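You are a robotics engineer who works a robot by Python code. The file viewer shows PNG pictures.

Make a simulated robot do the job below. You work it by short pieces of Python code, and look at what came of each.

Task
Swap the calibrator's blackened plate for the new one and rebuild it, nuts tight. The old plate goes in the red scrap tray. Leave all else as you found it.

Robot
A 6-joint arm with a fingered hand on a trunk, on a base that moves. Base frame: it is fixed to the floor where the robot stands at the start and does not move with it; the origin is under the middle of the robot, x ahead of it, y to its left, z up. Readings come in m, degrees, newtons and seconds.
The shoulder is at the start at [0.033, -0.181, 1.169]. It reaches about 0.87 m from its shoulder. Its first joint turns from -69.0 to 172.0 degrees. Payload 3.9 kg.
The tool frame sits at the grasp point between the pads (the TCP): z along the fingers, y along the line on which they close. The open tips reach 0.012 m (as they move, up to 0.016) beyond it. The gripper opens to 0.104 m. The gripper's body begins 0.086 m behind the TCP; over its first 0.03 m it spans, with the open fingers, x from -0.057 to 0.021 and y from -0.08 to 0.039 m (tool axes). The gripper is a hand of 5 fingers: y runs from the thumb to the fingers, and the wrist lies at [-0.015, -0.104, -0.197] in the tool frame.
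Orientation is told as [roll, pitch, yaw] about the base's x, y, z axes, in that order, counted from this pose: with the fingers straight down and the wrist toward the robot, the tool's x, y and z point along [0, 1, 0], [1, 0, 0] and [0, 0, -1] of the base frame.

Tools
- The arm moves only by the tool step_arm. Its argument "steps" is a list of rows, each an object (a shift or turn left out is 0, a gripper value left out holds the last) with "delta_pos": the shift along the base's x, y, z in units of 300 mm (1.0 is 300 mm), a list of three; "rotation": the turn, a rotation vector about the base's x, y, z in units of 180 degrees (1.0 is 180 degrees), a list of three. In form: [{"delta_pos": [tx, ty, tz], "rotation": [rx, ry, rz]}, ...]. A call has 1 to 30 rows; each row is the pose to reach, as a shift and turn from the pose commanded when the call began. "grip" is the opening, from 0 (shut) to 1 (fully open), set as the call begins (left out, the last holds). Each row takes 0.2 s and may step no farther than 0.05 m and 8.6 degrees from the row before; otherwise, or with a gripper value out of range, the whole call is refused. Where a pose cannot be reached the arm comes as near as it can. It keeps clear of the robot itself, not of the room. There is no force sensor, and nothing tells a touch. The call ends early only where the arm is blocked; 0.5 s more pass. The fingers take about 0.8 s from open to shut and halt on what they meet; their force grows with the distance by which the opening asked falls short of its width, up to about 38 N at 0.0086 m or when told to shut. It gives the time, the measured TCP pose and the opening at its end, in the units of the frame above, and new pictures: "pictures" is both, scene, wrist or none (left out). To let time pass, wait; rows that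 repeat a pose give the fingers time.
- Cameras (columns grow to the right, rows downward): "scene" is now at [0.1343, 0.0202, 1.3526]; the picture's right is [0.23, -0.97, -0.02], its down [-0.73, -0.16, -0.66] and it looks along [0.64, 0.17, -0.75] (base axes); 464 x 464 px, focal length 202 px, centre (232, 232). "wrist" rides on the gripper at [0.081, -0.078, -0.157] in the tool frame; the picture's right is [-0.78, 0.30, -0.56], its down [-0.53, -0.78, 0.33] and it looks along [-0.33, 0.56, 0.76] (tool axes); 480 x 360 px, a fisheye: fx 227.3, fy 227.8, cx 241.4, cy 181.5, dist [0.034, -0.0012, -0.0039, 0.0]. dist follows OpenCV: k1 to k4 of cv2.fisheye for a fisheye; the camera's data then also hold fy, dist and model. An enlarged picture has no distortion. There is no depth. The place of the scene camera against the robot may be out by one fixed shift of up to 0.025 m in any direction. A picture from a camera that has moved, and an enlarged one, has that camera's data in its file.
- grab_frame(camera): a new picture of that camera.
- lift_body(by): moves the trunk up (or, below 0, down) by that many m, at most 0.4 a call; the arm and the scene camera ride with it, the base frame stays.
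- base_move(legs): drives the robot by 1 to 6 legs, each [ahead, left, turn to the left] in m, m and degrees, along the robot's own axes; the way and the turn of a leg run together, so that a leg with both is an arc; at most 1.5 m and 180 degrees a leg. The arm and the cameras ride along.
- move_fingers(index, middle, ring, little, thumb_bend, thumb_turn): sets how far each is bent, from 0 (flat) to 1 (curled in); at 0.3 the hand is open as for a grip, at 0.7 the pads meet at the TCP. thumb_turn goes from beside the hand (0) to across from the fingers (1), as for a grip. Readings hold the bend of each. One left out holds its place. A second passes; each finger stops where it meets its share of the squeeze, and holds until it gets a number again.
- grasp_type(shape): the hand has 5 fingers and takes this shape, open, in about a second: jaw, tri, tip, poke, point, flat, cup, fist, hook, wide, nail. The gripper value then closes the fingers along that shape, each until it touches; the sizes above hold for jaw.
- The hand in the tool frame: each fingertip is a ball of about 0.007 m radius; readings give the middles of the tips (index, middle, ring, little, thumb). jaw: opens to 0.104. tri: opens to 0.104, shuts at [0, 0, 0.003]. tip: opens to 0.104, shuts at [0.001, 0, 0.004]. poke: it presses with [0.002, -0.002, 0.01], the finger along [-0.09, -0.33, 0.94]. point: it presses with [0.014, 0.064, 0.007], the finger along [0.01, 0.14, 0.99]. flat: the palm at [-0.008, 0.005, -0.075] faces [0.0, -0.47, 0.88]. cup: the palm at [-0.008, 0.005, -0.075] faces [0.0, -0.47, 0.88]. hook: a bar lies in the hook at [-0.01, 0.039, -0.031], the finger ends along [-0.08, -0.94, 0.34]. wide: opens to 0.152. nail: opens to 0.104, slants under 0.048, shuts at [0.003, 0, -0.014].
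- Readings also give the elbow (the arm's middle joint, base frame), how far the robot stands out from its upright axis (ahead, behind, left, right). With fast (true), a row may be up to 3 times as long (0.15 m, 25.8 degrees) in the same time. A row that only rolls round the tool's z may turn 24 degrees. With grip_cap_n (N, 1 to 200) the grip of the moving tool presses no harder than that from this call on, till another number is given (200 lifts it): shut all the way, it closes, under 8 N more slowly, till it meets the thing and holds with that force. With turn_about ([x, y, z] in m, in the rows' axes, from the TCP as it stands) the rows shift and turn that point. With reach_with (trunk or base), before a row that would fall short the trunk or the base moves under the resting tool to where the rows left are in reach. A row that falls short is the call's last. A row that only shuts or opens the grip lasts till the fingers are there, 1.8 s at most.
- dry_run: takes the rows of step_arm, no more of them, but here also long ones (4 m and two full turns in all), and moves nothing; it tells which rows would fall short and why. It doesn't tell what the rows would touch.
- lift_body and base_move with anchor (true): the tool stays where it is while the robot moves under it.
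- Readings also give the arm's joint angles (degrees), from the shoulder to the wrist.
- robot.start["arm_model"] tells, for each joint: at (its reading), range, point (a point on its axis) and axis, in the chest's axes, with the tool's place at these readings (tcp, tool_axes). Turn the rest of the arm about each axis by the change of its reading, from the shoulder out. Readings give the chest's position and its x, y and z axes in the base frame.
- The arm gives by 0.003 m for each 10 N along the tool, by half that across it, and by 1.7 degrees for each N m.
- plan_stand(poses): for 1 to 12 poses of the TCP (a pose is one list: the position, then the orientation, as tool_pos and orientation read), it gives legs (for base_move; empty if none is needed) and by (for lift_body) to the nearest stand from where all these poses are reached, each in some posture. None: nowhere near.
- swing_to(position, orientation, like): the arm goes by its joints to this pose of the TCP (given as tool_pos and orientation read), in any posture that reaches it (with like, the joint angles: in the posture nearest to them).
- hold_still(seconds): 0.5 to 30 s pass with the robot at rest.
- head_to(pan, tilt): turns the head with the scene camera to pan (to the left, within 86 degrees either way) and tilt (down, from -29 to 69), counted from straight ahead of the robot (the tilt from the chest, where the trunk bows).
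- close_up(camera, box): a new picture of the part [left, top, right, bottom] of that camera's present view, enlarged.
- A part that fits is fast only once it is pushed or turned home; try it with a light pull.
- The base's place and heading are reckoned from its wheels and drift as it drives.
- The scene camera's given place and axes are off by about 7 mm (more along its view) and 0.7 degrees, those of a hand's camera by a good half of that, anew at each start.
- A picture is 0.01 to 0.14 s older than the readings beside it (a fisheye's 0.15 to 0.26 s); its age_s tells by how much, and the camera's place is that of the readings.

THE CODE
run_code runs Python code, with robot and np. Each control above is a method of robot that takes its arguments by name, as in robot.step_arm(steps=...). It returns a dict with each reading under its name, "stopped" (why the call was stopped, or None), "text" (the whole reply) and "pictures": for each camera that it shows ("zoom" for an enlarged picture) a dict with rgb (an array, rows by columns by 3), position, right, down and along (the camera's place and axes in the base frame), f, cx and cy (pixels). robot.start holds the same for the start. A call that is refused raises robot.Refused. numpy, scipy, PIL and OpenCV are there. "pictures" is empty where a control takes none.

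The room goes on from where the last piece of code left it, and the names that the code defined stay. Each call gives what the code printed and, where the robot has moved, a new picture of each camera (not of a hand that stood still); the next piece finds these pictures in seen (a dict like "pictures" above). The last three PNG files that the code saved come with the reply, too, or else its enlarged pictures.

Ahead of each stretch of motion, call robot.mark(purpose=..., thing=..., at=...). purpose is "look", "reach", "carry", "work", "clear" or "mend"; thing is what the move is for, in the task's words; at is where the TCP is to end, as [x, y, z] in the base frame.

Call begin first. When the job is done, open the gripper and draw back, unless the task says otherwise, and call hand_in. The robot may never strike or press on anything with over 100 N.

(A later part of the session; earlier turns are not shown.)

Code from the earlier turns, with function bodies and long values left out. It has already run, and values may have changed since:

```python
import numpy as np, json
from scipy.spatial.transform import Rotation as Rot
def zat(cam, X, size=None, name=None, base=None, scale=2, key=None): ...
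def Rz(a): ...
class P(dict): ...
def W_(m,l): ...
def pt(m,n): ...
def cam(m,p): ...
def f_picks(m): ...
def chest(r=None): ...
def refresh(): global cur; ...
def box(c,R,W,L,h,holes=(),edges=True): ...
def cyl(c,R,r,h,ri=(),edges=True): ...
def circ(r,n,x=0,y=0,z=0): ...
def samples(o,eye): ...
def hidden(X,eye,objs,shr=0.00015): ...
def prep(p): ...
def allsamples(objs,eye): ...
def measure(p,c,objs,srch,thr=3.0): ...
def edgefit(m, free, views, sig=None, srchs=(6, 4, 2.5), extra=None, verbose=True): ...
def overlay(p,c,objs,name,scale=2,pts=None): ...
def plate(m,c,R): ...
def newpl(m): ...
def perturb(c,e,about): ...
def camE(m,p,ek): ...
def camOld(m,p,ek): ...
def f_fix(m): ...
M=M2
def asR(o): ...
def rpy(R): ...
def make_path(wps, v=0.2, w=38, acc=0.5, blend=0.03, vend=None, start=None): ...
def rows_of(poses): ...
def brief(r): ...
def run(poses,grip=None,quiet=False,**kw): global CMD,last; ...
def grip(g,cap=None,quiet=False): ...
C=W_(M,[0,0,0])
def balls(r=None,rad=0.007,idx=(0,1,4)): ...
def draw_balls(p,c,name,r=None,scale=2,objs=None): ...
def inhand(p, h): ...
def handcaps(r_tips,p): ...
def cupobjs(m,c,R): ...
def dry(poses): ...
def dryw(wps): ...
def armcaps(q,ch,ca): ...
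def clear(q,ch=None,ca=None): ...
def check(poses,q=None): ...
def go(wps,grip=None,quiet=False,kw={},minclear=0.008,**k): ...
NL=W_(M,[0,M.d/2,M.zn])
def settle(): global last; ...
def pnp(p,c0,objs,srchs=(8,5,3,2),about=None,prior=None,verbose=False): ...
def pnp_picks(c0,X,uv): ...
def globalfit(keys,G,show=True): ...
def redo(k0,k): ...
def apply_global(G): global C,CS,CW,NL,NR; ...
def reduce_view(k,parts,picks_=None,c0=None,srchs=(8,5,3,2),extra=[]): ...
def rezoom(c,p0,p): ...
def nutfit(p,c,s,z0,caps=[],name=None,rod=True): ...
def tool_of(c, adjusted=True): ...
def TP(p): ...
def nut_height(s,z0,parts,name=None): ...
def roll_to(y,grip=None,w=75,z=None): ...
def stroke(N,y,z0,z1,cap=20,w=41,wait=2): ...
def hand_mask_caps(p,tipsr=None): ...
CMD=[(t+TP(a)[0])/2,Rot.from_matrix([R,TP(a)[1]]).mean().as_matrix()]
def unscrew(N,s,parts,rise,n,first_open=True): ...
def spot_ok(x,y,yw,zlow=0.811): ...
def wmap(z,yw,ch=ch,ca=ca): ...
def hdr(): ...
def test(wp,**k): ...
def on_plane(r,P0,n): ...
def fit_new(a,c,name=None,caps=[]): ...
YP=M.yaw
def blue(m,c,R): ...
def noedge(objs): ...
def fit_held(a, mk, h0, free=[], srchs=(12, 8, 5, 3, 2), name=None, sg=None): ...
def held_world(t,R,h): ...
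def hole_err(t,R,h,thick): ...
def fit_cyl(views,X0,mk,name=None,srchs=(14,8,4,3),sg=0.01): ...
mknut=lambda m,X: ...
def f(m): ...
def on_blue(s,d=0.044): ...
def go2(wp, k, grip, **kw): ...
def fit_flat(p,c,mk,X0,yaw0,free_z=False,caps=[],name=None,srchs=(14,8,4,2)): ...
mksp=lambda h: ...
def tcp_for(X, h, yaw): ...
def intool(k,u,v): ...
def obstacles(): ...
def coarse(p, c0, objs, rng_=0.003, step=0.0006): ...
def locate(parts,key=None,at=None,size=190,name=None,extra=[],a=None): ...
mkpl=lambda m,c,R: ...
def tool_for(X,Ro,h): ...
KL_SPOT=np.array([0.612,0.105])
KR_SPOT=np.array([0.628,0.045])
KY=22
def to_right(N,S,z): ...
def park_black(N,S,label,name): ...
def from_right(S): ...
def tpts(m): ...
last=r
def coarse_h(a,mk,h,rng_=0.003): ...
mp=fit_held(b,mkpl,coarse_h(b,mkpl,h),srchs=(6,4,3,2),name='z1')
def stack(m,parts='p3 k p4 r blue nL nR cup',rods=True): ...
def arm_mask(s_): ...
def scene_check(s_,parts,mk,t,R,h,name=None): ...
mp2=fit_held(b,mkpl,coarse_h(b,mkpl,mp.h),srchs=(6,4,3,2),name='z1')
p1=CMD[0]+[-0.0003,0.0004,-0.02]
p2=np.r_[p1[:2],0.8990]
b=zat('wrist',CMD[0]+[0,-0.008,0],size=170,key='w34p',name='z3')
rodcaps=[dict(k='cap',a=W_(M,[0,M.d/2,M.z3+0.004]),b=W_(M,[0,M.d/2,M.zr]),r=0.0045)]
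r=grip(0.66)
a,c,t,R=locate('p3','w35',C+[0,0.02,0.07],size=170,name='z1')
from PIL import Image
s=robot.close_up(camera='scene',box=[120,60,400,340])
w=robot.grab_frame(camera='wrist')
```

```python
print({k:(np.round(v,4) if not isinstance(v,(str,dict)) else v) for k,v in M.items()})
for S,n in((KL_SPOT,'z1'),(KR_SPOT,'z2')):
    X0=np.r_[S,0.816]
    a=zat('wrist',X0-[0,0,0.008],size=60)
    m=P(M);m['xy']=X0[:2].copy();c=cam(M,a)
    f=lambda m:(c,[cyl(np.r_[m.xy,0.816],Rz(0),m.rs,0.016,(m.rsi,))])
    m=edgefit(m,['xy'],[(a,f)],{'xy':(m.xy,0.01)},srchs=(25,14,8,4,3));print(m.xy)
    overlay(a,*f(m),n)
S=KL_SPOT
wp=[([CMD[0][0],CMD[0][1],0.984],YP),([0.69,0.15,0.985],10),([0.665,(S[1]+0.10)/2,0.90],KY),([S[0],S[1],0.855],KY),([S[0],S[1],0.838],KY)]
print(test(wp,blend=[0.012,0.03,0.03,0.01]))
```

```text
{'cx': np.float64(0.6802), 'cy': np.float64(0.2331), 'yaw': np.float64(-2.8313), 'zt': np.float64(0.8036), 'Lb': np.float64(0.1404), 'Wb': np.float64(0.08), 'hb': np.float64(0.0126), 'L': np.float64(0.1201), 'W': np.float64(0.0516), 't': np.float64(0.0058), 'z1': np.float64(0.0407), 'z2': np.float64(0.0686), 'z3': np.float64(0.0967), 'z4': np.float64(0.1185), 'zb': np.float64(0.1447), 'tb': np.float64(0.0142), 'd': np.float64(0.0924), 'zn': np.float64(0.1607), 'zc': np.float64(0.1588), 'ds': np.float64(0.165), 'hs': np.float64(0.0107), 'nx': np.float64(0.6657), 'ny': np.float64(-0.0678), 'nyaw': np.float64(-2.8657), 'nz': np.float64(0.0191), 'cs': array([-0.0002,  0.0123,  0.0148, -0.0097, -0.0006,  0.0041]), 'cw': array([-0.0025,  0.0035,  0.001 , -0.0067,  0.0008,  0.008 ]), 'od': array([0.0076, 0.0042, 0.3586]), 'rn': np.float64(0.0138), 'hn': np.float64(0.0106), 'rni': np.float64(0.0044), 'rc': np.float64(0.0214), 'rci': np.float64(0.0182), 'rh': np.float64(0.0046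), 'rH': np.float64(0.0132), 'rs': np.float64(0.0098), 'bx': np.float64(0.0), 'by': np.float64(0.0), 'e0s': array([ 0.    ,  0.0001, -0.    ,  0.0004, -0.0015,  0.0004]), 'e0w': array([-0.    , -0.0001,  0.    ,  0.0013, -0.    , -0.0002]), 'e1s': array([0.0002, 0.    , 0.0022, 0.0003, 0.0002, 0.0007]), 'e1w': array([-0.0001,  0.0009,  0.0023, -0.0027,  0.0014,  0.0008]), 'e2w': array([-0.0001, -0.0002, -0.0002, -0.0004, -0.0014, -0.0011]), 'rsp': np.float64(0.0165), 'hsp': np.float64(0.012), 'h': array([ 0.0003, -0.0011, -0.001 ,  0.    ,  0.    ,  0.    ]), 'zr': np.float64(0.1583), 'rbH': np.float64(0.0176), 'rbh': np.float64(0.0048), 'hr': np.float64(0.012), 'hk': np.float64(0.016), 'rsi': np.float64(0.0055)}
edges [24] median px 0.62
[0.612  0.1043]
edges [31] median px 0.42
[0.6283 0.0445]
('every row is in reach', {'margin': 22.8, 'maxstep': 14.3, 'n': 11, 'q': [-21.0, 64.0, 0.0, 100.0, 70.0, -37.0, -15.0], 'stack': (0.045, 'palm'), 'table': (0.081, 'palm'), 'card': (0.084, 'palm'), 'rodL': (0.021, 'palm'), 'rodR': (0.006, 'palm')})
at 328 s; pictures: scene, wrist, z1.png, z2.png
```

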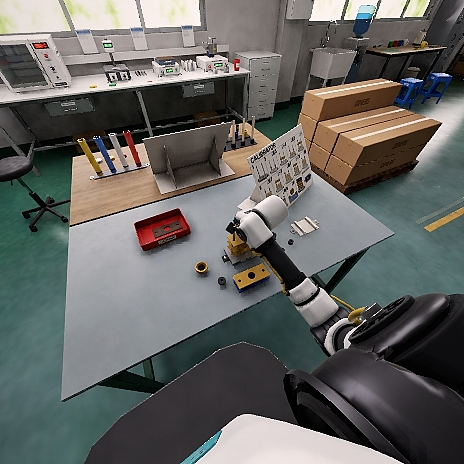

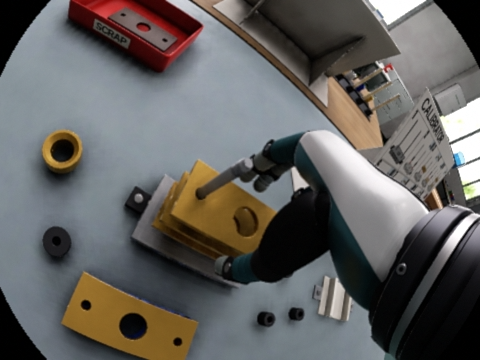

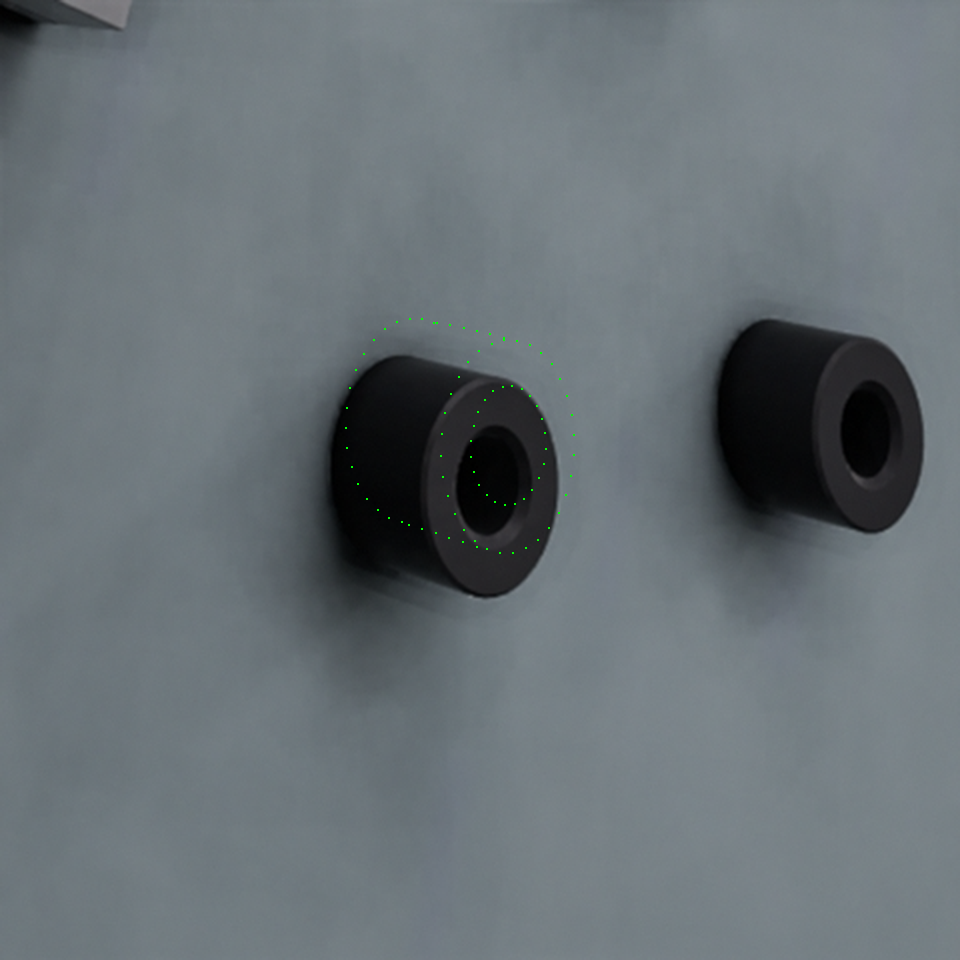

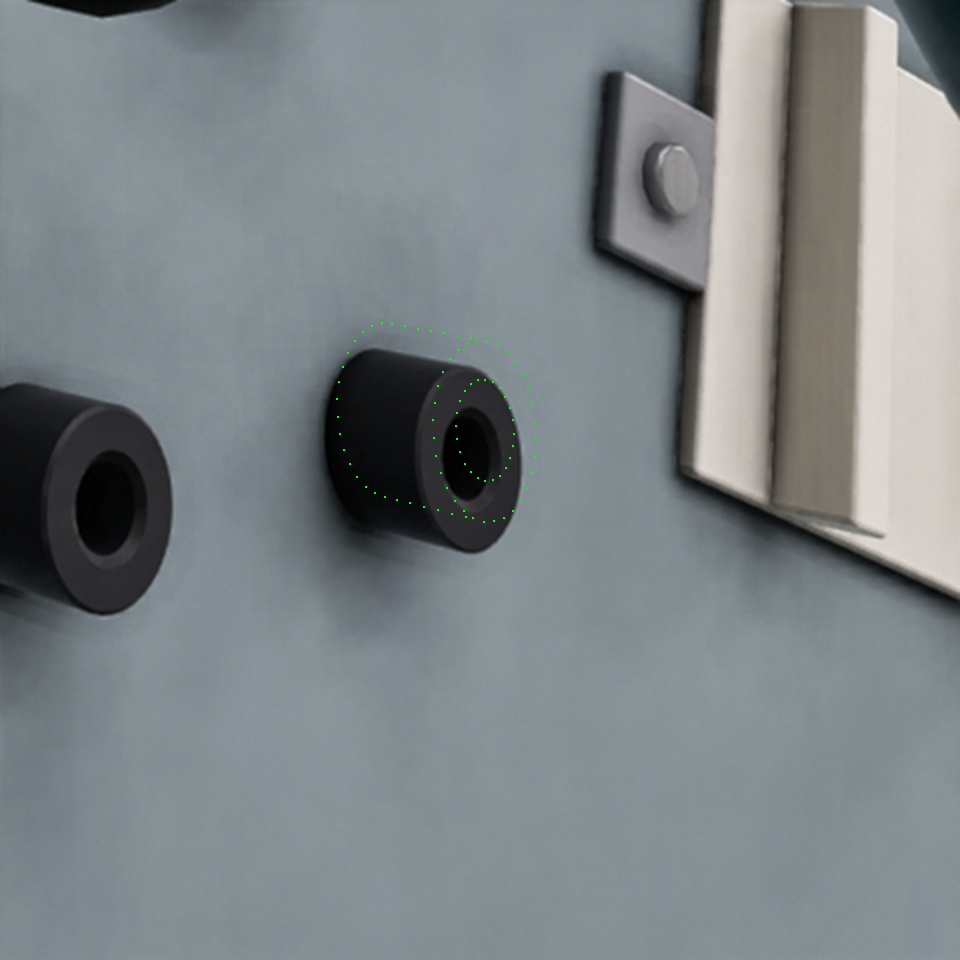

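```python
S=KL_SPOT
robot.mark(purpose='clear',thing='new plate',at=[CMD[0][0],CMD[0][1],0.984])
wp=[([CMD[0][0],CMD[0][1],0.988],YP,0.12),([0.69,0.15,0.987],10),([0.665,(S[1]+0.10)/2,0.90],KY),([S[0],S[1],0.855],KY),([S[0],S[1],0.836],KY)]
ps=make_path(wp,blend=[0.012,0.03,0.03,0.01]);print(check(ps),dry(ps))
for p,R in ps: print(p,rpy(R).round(1))
```

```text
{'margin': 22.5, 'maxstep': 13.3, 'n': 12, 'q': [-20.0, 63.0, 0.0, 100.0, 70.0, -38.0, -16.0], 'stack': (0.044, 'palm'), 'table': (0.079, 'palm'), 'card': (0.084, 'palm'), 'rodL': (0.022, 'palm'), 'rodR': (0.007, 'palm')} every row is in reach
[0.6823 0.2386 0.9109] [-1.3 -0.  -3.3]
[0.6823 0.2386 0.9346] [-0.9 -0.  -3.2]
[0.6823 0.2386 0.9584] [-0.5 -0.  -3. ]
[0.6824 0.2375 0.9821] [-0.1 -0.  -2.9]
[0.6848 0.209  0.9877] [0.  0.  1.5]
[0.688  0.1695 0.9864] [0.  0.  7.3]
[0.6836 0.138  0.9647] [ 0.   0.  13.1]
[0.6739 0.1194 0.931 ] [ 0.   0.  17.7]
[0.6584 0.1053 0.8977] [ 0.  0. 22.]
[0.63   0.1042 0.8703] [ 0.  0. 22.]
[0.612  0.105  0.8469] [ 0.  0. 22.]
[0.612 0.105 0.836] [ 0.  0. 22.]
at 328 s; pictures: scene, wrist
```

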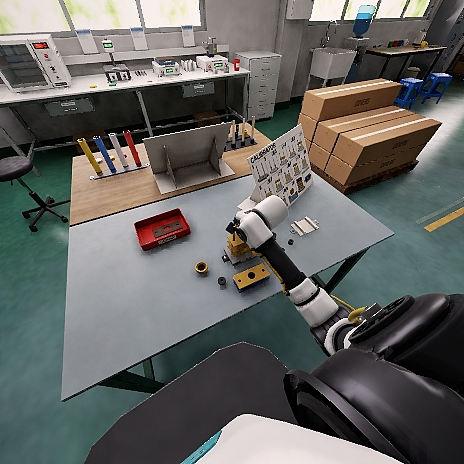

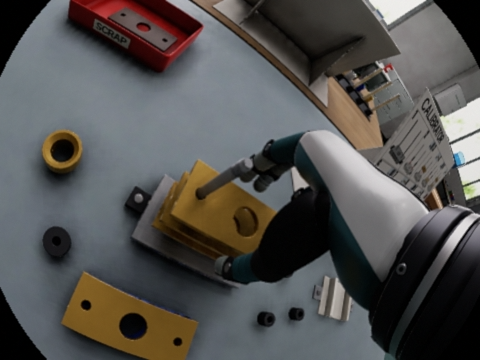

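```python
run(ps[:4],quiet=True)
robot.mark(purpose='reach',thing='left black spacer',at=[S[0],S[1],0.8135])
run(ps[4:],grip=0.36)
settle();refresh()
def find_cyl(X0,r,h,ri,name=None,size=90,rng_=0.006,free_z=False):
    X0=np.array(X0,float);a=zat('wrist',X0-[0,0,h/2],size=size);c=cam(M,a);caps=hand_mask_caps(a)
    objs=[cyl(X0,Rz(0),r,h,(ri,))]+caps
    m=P(M);m['xy']=X0[:2].copy();m['zz']=float(X0[2])
    c2=coarse(a,c,objs,rng_);d=-(c2['position']-c['position'])
    v=X0-c['position'];X1=X0+d;X1=c['position']+(X1-c['position'])*(X0[2]-c['position'][2])/(X1[2]-c['position'][2]);m['xy']=X1[:2]
    f=lambda m:(c,[cyl(np.r_[m.xy,m.zz],Rz(0),r,h,(ri,))]+caps)
    m=edgefit(m,['xy']+(['zz'] if free_z else []),[(a,f)],{'xy':(m.xy,0.01)},srchs=(10,6,4,3))
    if name: overlay(a,*f(m),name)
    t,R=TP(a);X=np.r_[m.xy,m.zz];print('found',X,'from the TCP reading',X-t,'-> cmd',CMD[0]+X-t)
    return X,CMD[0]+X-t
X,Xc=find_cyl(np.r_[S,0.816],M.rs,0.016,M.rsi,'z1')
print(last['fingertips'])
```

```text
t 331.7 pos [0.6122, 0.1036, 0.836] rpy [0.3, 0.0, 22.1] w 0.0359 q [-21.1, 64.0, 0.0, 100.7, 69.6, -37.1, -14.4] stopped None
edges [83] median px 0.70
found [0.6101 0.1045 0.816 ] from the TCP reading [-0.0012  0.0006 -0.0199] -> cmd [0.6108 0.1056 0.8161]
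[[0.0098, 0.0251, 0.0047], [-0.0084, 0.0259, 0.0037], [-0.0254, -0.0073, -0.0554], [-0.0356, -0.0077, -0.0606], [-0.0002, -0.0268, 0.0033]]
at 332 s; pictures: scene, wrist, z1.png
```

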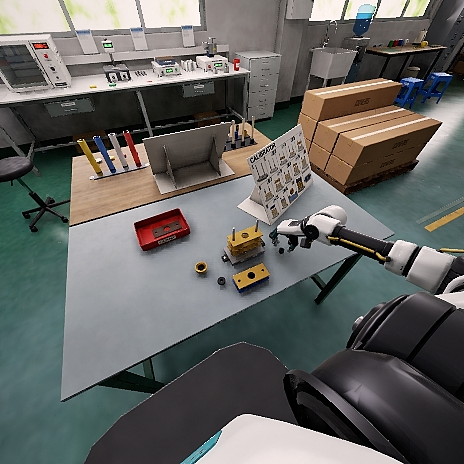

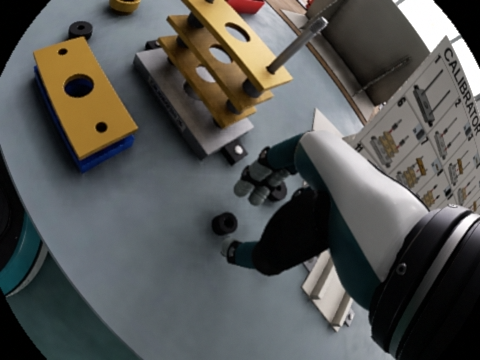

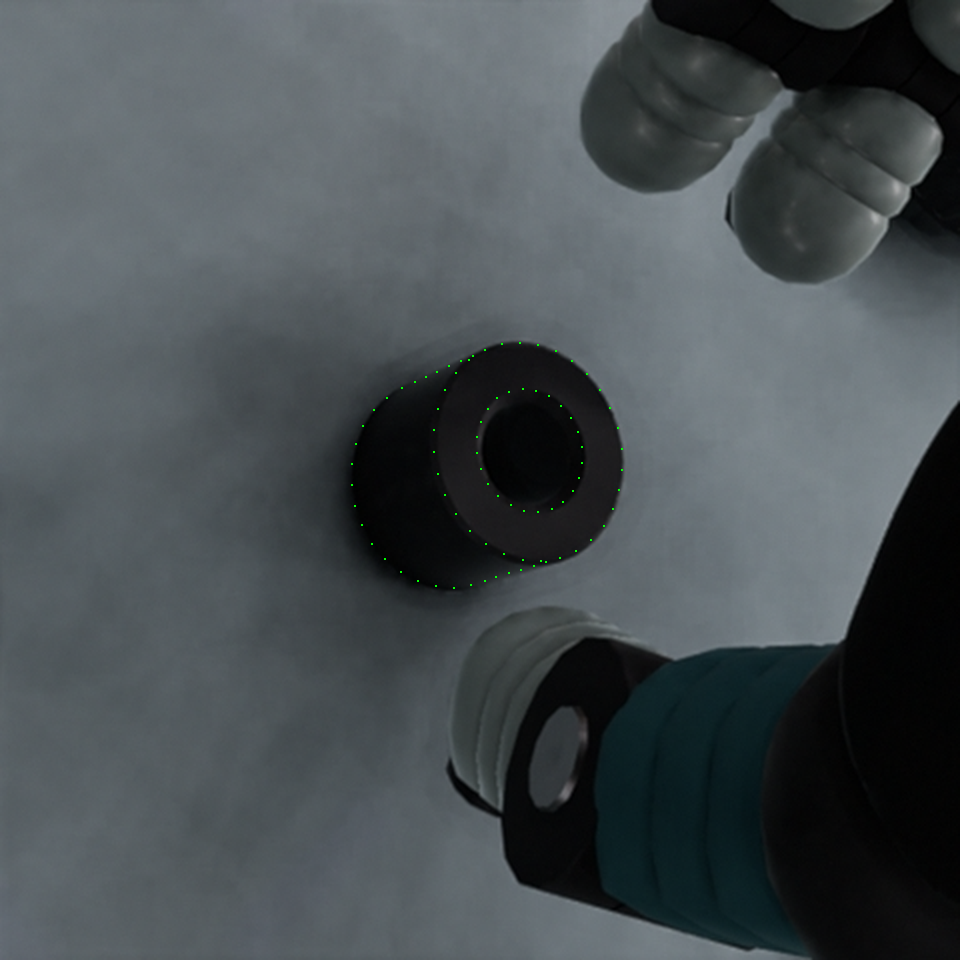

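```python
g=np.array([0.611,0.1046,0.8135])
go([(g,KY,0.05)])
grip(0,cap=8)
refresh();b=zat('wrist',CMD[0],size=90)
SG=np.r_[0.003,0.003,0.0007,0.15,0.15,0.001]
h0=coarse_h(b,mksp(0.016),[0.001,0.0007,-0.0027,0,0,0]);m=fit_held(b,mksp(0.016),h0,srchs=(8,5,3,2),name='z1',sg=SG);h=m.h.copy()
```

```text
t 333.1 pos [0.6115, 0.1029, 0.8136] rpy [0.2, 0.1, 22.2] w 0.0359 q [-17.7, 58.2, 0.0, 97.2, 68.3, -40.0, -19.4] stopped None
t 334.5 pos [0.6113, 0.1028, 0.8136] rpy [0.2, 0.1, 22.2] w 0.0132 q [-17.8, 58.2, 0.0, 97.2, 68.2, -40.0, -19.3] stopped None
   tips [[0.0086, 0.0116, 0.004], [-0.0093, 0.0076, 0.004], [-0.0254, -0.0073, -0.0554], [-0.0356, -0.0077, -0.0606], [-0.0001, -0.0199, 0.0035]] bend [0.67, 0.69, 0.95, 0.96, 0.62, 1.0]
edges [64] median px 0.31
in hand mm [ 0.66 -2.65 -3.98] deg [ 1.06  6.23 -0.  ] {}
at 334 s; pictures: scene, wrist, z1.png
```

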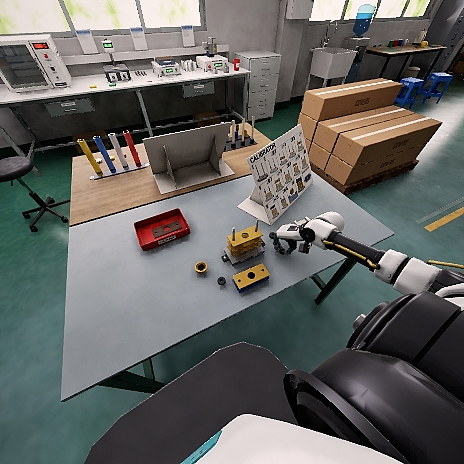

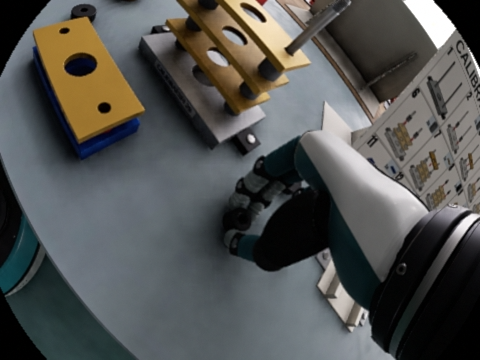

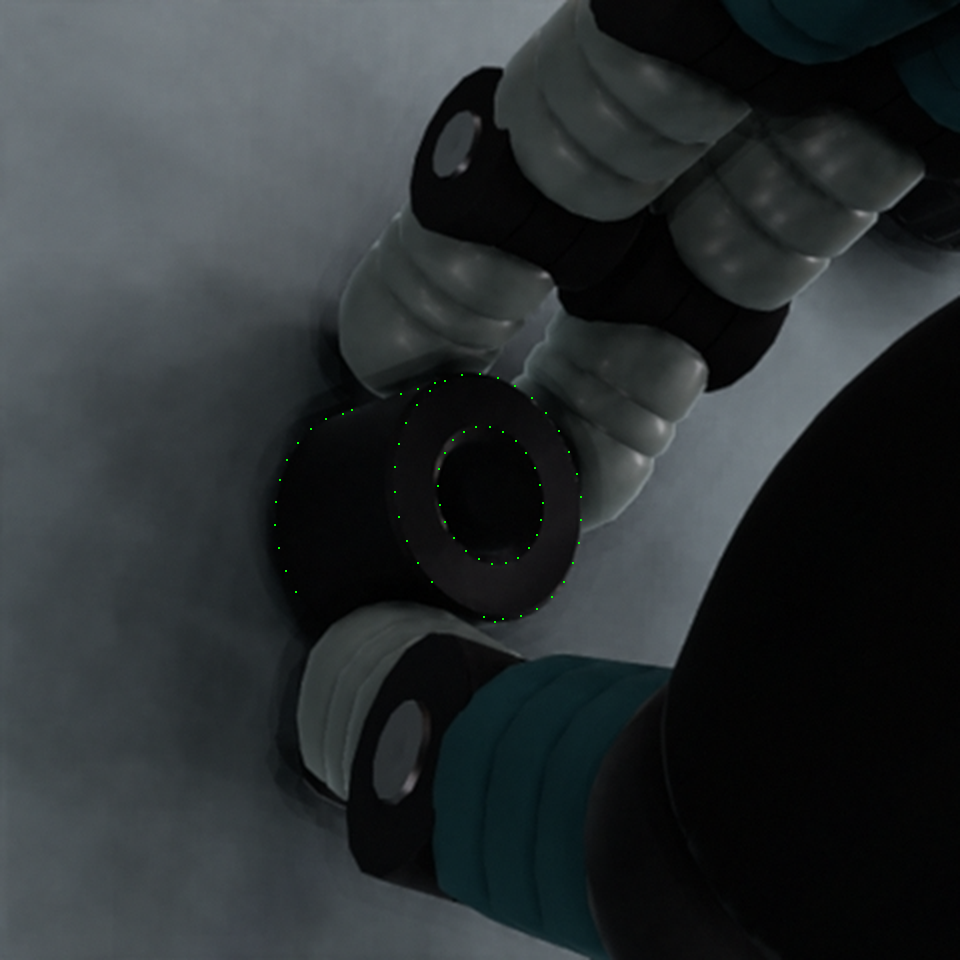

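```python
robot.mark(purpose='carry',thing='left black spacer',at=[NL[0],NL[1],0.9132])
tgt=tcp_for([NL[0],NL[1],0.9619+0.009+0.016],h,YP)+[0.0005,0.001,0];print(tgt)
wp=[([g[0],g[1],0.85],KY,0.12),([0.665,(S[1]+0.10)/2,0.90],KY),([0.69,0.14,0.992],8),([tgt[0],tgt[1]-0.03,0.992],YP),(tgt,YP,0.1)]
print(test(wp,blend=[0.02,0.03,0.03,0.012]))
for p,R in make_path(wp,blend=[0.02,0.03,0.03,0.012]): print(p)
go(wp,blend=[0.02,0.03,0.03,0.012]);settle();refresh()
b=zat('wrist',CMD[0],size=90);h0=coarse_h(b,mksp(0.016),h);m=fit_held(b,mksp(0.016),h0,srchs=(8,5,3,2),name='z1',sg=SG);h=m.h.copy()
a,c,t,R=locate('p3',name='z2',extra=noedge(mksp(0.016)(M,*inhand(b,h))),at=C+[0,0.01,0.10])
def bore_err(t,R,h,thick,s):
    c,Ro=held_world(t,R,h);X=c+Ro@[0,0,-thick];e=X-W_(M,[0,s*M.d/2,M.zr])
    print('bore mouth against rod tip (base axes) mm',(e*1000).round(2),'axis lean deg (x,y)',np.degrees(Ro[:2,2]).round(2));return e,Ro
e,Ro=bore_err(t,R,h,0.016,1)
```

```text
[0.6856 0.2794 0.9829]
('every row is in reach', {'margin': 19.1, 'maxstep': 13.2, 'n': 12, 'q': [12.0, 18.0, 0.0, 122.0, 13.0, -96.0, 14.0], 'stack': (0.043, 'palm'), 'table': (0.067, 'palm'), 'card': (0.084, 'palm'), 'rodL': (0.066, 'palm'), 'rodR': (0.052, 'palm')})
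[0.611  0.1046 0.8242]
[0.6134 0.1045 0.8463]
[0.6316 0.1038 0.8691]
[0.6576 0.1044 0.8961]
[0.6728 0.1142 0.9288]
[0.682  0.128  0.9626]
[0.6887 0.1521 0.989 ]
[0.688  0.1894 0.992 ]
[0.6865 0.2266 0.992 ]
[0.6857 0.2519 0.9907]
[0.6856 0.27   0.9858]
[0.6856 0.2794 0.9829]
t 337.4 pos [0.6854, 0.2788, 0.9839] rpy [0.5, 0.0, -2.5] w 0.0104 q [12.5, 18.4, 0.0, 122.4, 13.5, -96.5, 14.1] stopped None
edges [57] median px 0.21
in hand mm [ 2.5  -1.18 -3.52] deg [2.47 1.92 0.  ] {}
pnp n 343 med 0.32 shift mm [ 0.42 -0.22 -0.29] deg [-0.03  0.31 -0.09]
tool by stack [0.6863 0.2785 0.9829] [ 0.23  0.36 -2.61] | by camera reading [0.686  0.2781 0.9836] [ 0.27  0.05 -2.51] | cmd [0.6856 0.2794 0.9829] [ 0.    0.   -2.83]
bore mouth against rod tip (base axes) mm [1.97 2.48 8.56] axis lean deg (x,y) [ 2.73 -2.28]
at 338 s; pictures: scene, wrist, z1.png, z2.png
```

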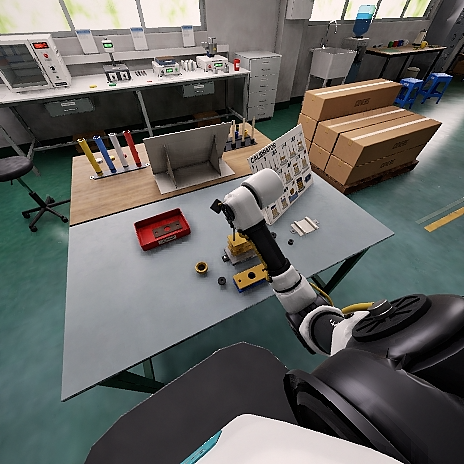

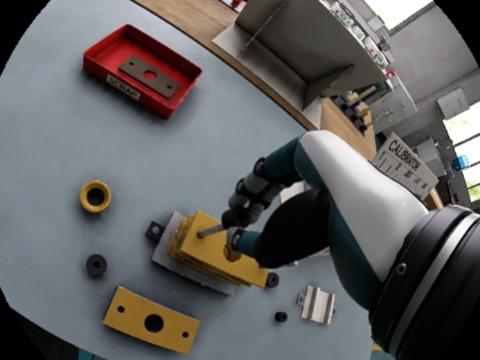

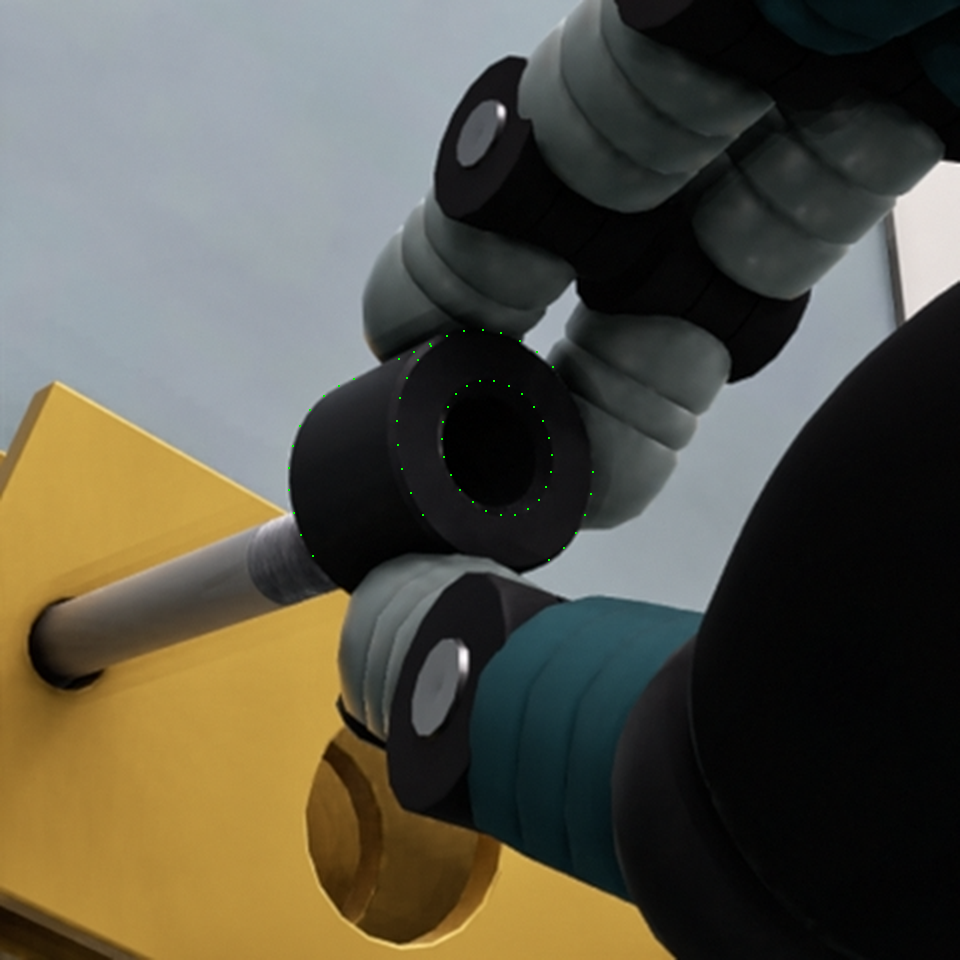

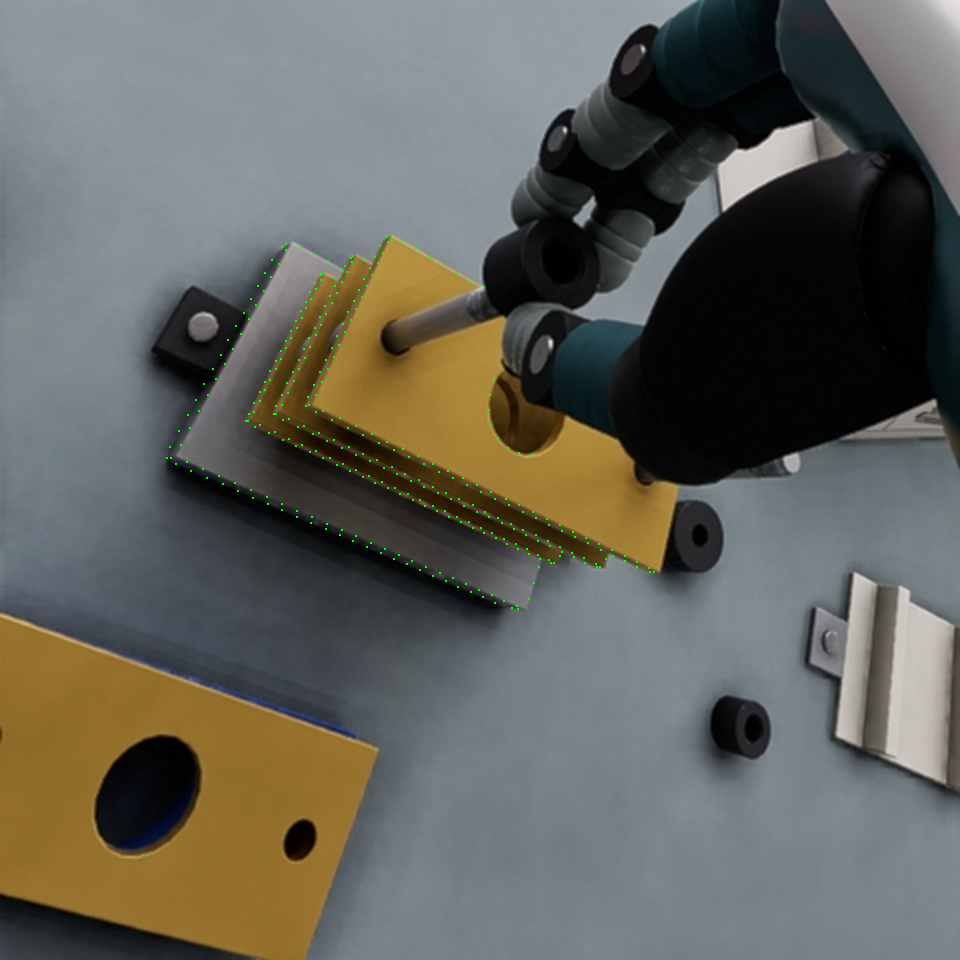

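```python
def aim(t,R,h,thick,e,Ro,frac=0.7):
    # commanded pose that puts the bore's mouth over the rod tip, with most of the lean taken out
    c,_=held_world(t,R,h);X=c+Ro@[0,0,-thick];ax=np.cross(Ro[:,2],[0,0,1]);dR=Rot.from_rotvec(frac*ax).as_matrix()
    arm=X-t;p=CMD[0]+(arm-dR@arm)-np.r_[e[:2],0];return p,dR@CMD[1]
p1,R1=aim(t,R,h,0.016,e,Ro);print(p1,rpy(R1))
zc=p1[2]-e[2]  # mouth level with the tip
go([([p1[0],p1[1],zc+0.004],R1,0.03),([p1[0],p1[1],zc-0.007],R1,0.018)],blend=0.001);settle();refresh()
b=zat('wrist',CMD[0],size=90);m=fit_held(b,mksp(0.016),h,srchs=(8,5,3,2),name='z1',sg=SG);h2=m.h.copy()
a,c,t,R=locate('p3',extra=noedge(mksp(0.016)(M,*inhand(b,h2))),at=C+[0,0.01,0.10]);e2,Ro2=bore_err(t,R,h2,0.016,1)
```

```text
[0.6833 0.2773 0.9831] [-1.5001 -1.9859 -2.8053]
t 339.3 pos [0.6839, 0.277, 0.9674] rpy [-1.2, -1.9, -2.5] w 0.0096 q [9.2, 17.0, 0.0, 122.2, 10.1, -91.5, 12.4] stopped None
edges [56] median px 0.25
in hand mm [ 2.6  -1.19 -3.65] deg [2.32 1.81 0.  ] {}
pnp n 328 med 0.22 shift mm [ 0.24 -0.16 -0.43] deg [-0.15  0.24 -0.  ]
tool by stack [0.6845 0.2766 0.9663] [-1.38 -1.66 -2.58] | by camera reading [0.6841 0.2776 0.9665] [-1.21 -1.89 -2.58] | cmd [0.6833 0.2773 0.9675] [-1.5  -1.99 -2.81]
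bore mouth against rod tip (base axes) mm [ 0.64  0.28 -8.08] axis lean deg (x,y) [ 0.63 -0.46]
at 340 s; pictures: scene, wrist, z1.png
```

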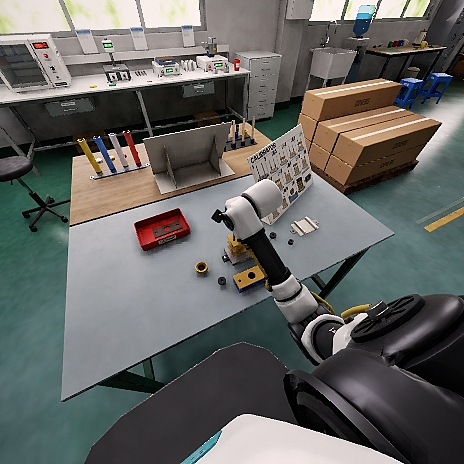

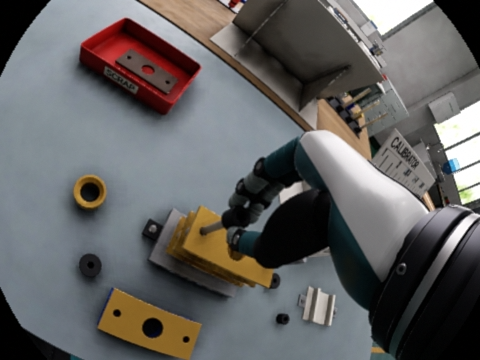

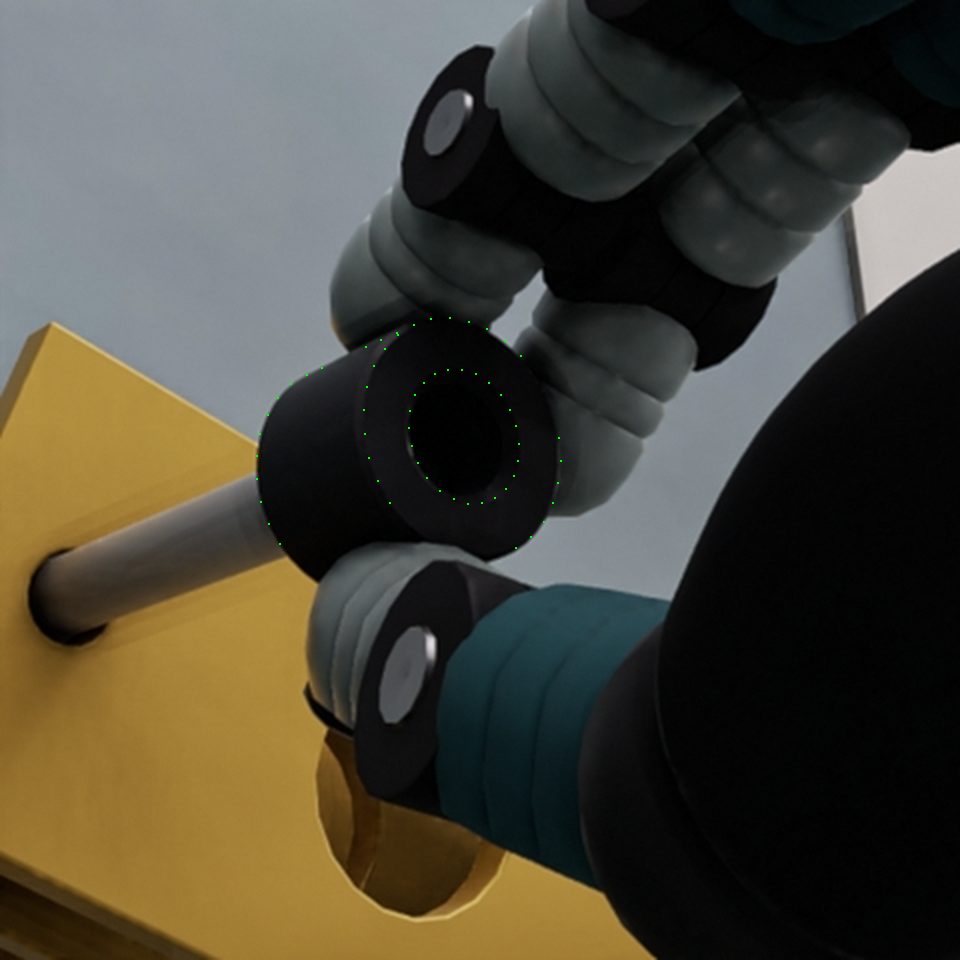

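```python
p=CMD[0]-[0.0003,0.0001,0];zs=CMD[0][2]-(M.zt+M.zr+e2[2]-(M.zt+M.z3))+0.0003;print(zs)
go([([p[0],p[1],zs+0.005],None,0.045),([p[0],p[1],zs],None,0.015)],blend=0.001)
robot.mark(purpose='clear',thing='left black spacer',at=[p[0],p[1],0.987])
grip(0.34)
refresh();a,c,t,R=locate('p3',name='z2',at=C+[0,0.01,0.10]);z=zat('scene',C+[0,0,0.1],name='z1')
```

```text
0.9142741129264081
t 341.6 pos [0.6836, 0.2751, 0.9142] rpy [-1.2, -1.9, -2.5] w 0.011 q [4.6, 15.1, 0.0, 116.9, 7.9, -81.9, 11.1] stopped None
t 343.2 pos [0.6836, 0.2751, 0.9144] rpy [-1.2, -1.9, -2.5] w 0.0378 q [4.6, 15.1, 0.0, 116.9, 7.9, -81.9, 11.1] stopped None
   tips [[0.0087, 0.025, 0.0036], [-0.0079, 0.0251, 0.0022], [-0.0251, -0.0075, -0.0556], [-0.0375, -0.0086, -0.0617], [0.0002, -0.0256, 0.0034]] bend [0.56, 0.56, 0.96, 0.96, 0.55, 1.0]
pnp n 227 med 0.28 shift mm [ 0.19 -0.38 -0.29] deg [-0.12  0.19  0.01]
tool by stack [0.6841 0.2761 0.9143] [-1.43 -1.66 -2.57] | by camera reading [0.683  0.2761 0.9145] [-1.3  -1.84 -2.58] | cmd [0.683  0.2772 0.9143] [-1.5  -1.99 -2.81]
at 343 s; pictures: scene, wrist, z2.png, z1.png
```

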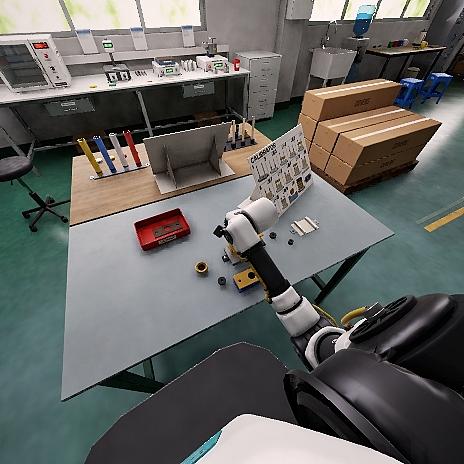

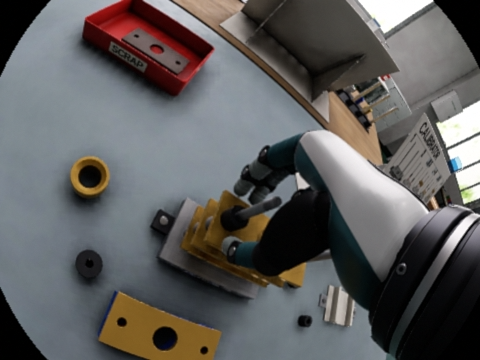

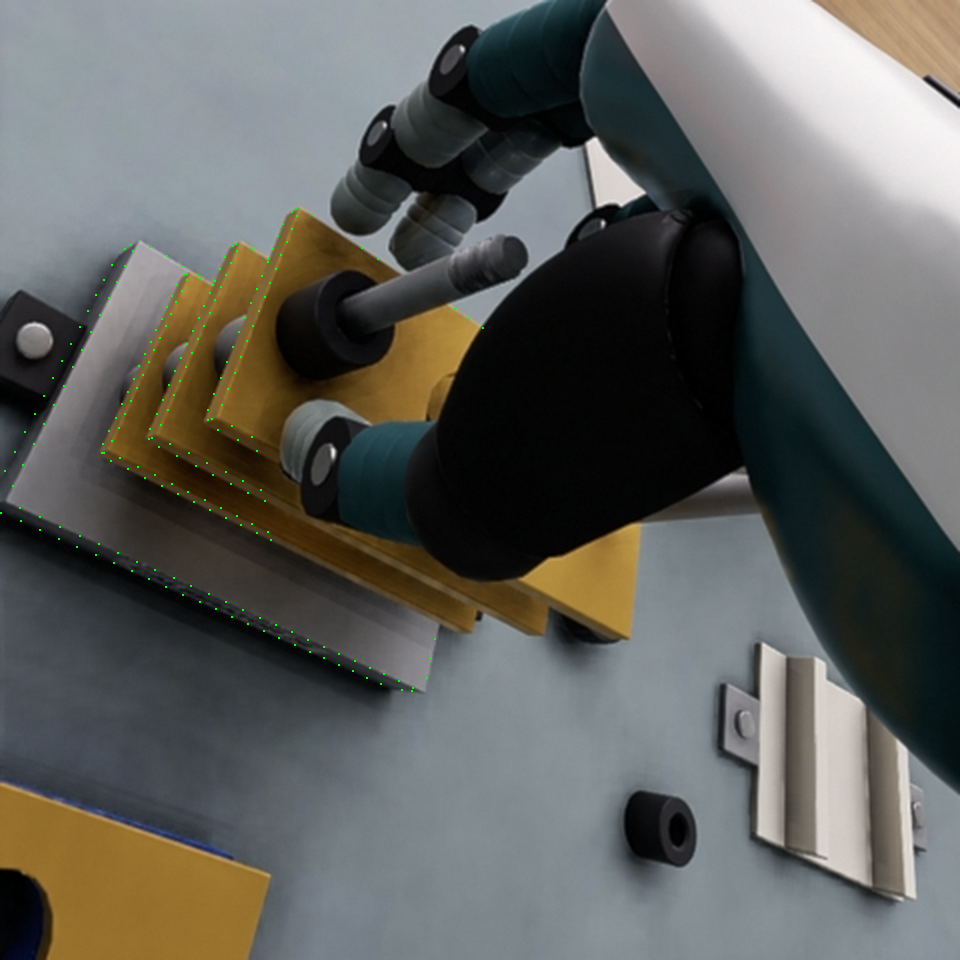

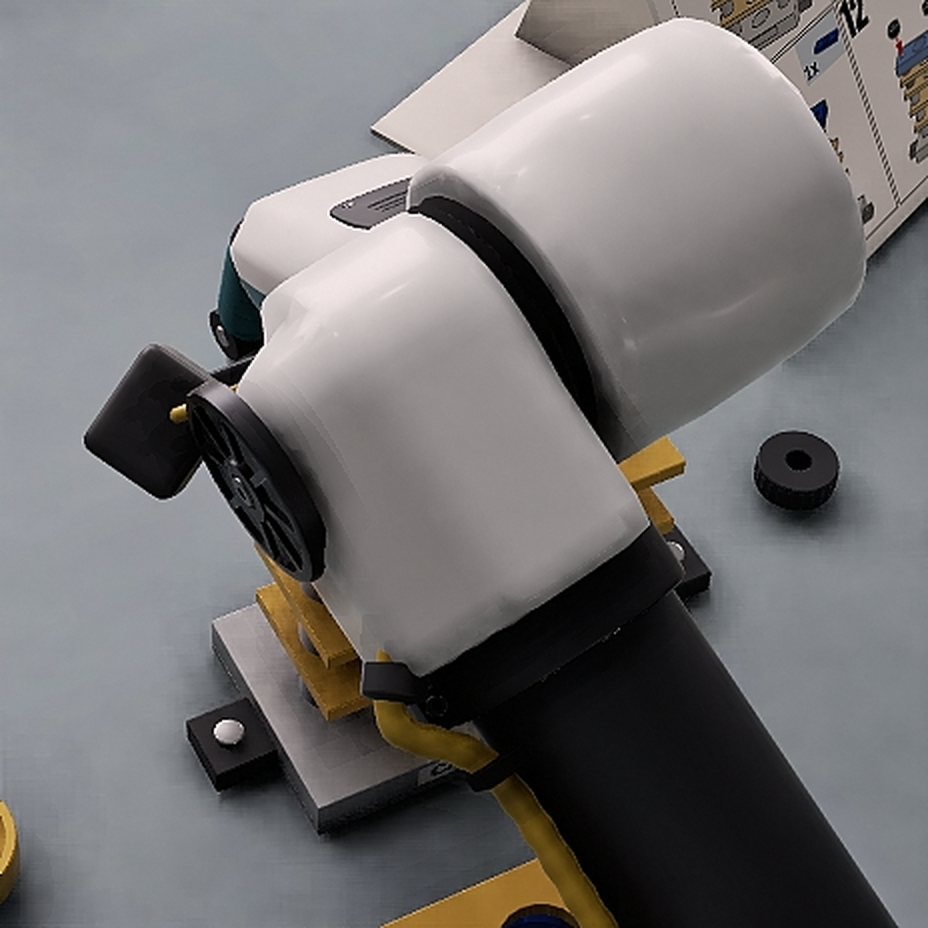

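```python
S=KR_SPOT
wp=[([CMD[0][0],CMD[0][1],0.988],YP,0.14),([0.69,0.15,0.987],10),([0.665,(S[1]+0.10)/2,0.90],KY),([S[0]-0.001,S[1],0.855],KY),([S[0]-0.001,S[1],0.836],KY)]
ps=make_path(wp,blend=[0.012,0.03,0.03,0.01]);print(check(ps),dry(ps))
assert 'every' in dry(ps)
robot.mark(purpose='reach',thing='right black spacer',at=[S[0],S[1],0.8135])
run(ps);settle();refresh()
X,Xc=find_cyl(np.r_[S-[0.001,0],0.816],M.rs,0.016,M.rsi,'z1')
```

```text
{'margin': 21.0, 'maxstep': 13.9, 'n': 13, 'q': [-10.0, 62.0, 0.0, 85.0, 83.0, -44.0, -34.0], 'stack': (0.069, 'palm'), 'table': (0.079, 'palm'), 'card': (0.082, 'palm'), 'rodL': (0.01, 'palm'), 'rodR': (0.045, 'palm')} every row is in reach
t 346.2 pos [0.6265, 0.0433, 0.8356] rpy [0.2, 0.0, 22.4] w 0.0378 q [-11.6, 63.4, 0.0, 86.7, 83.5, -43.2, -32.5] stopped None
edges [0] median px 0.00
found [0.6223 0.0417 0.816 ] from the TCP reading [-0.0036 -0.0015 -0.0212] -> cmd [0.6234 0.0435 0.8148]
at 347 s; pictures: scene, wrist, z1.png
```

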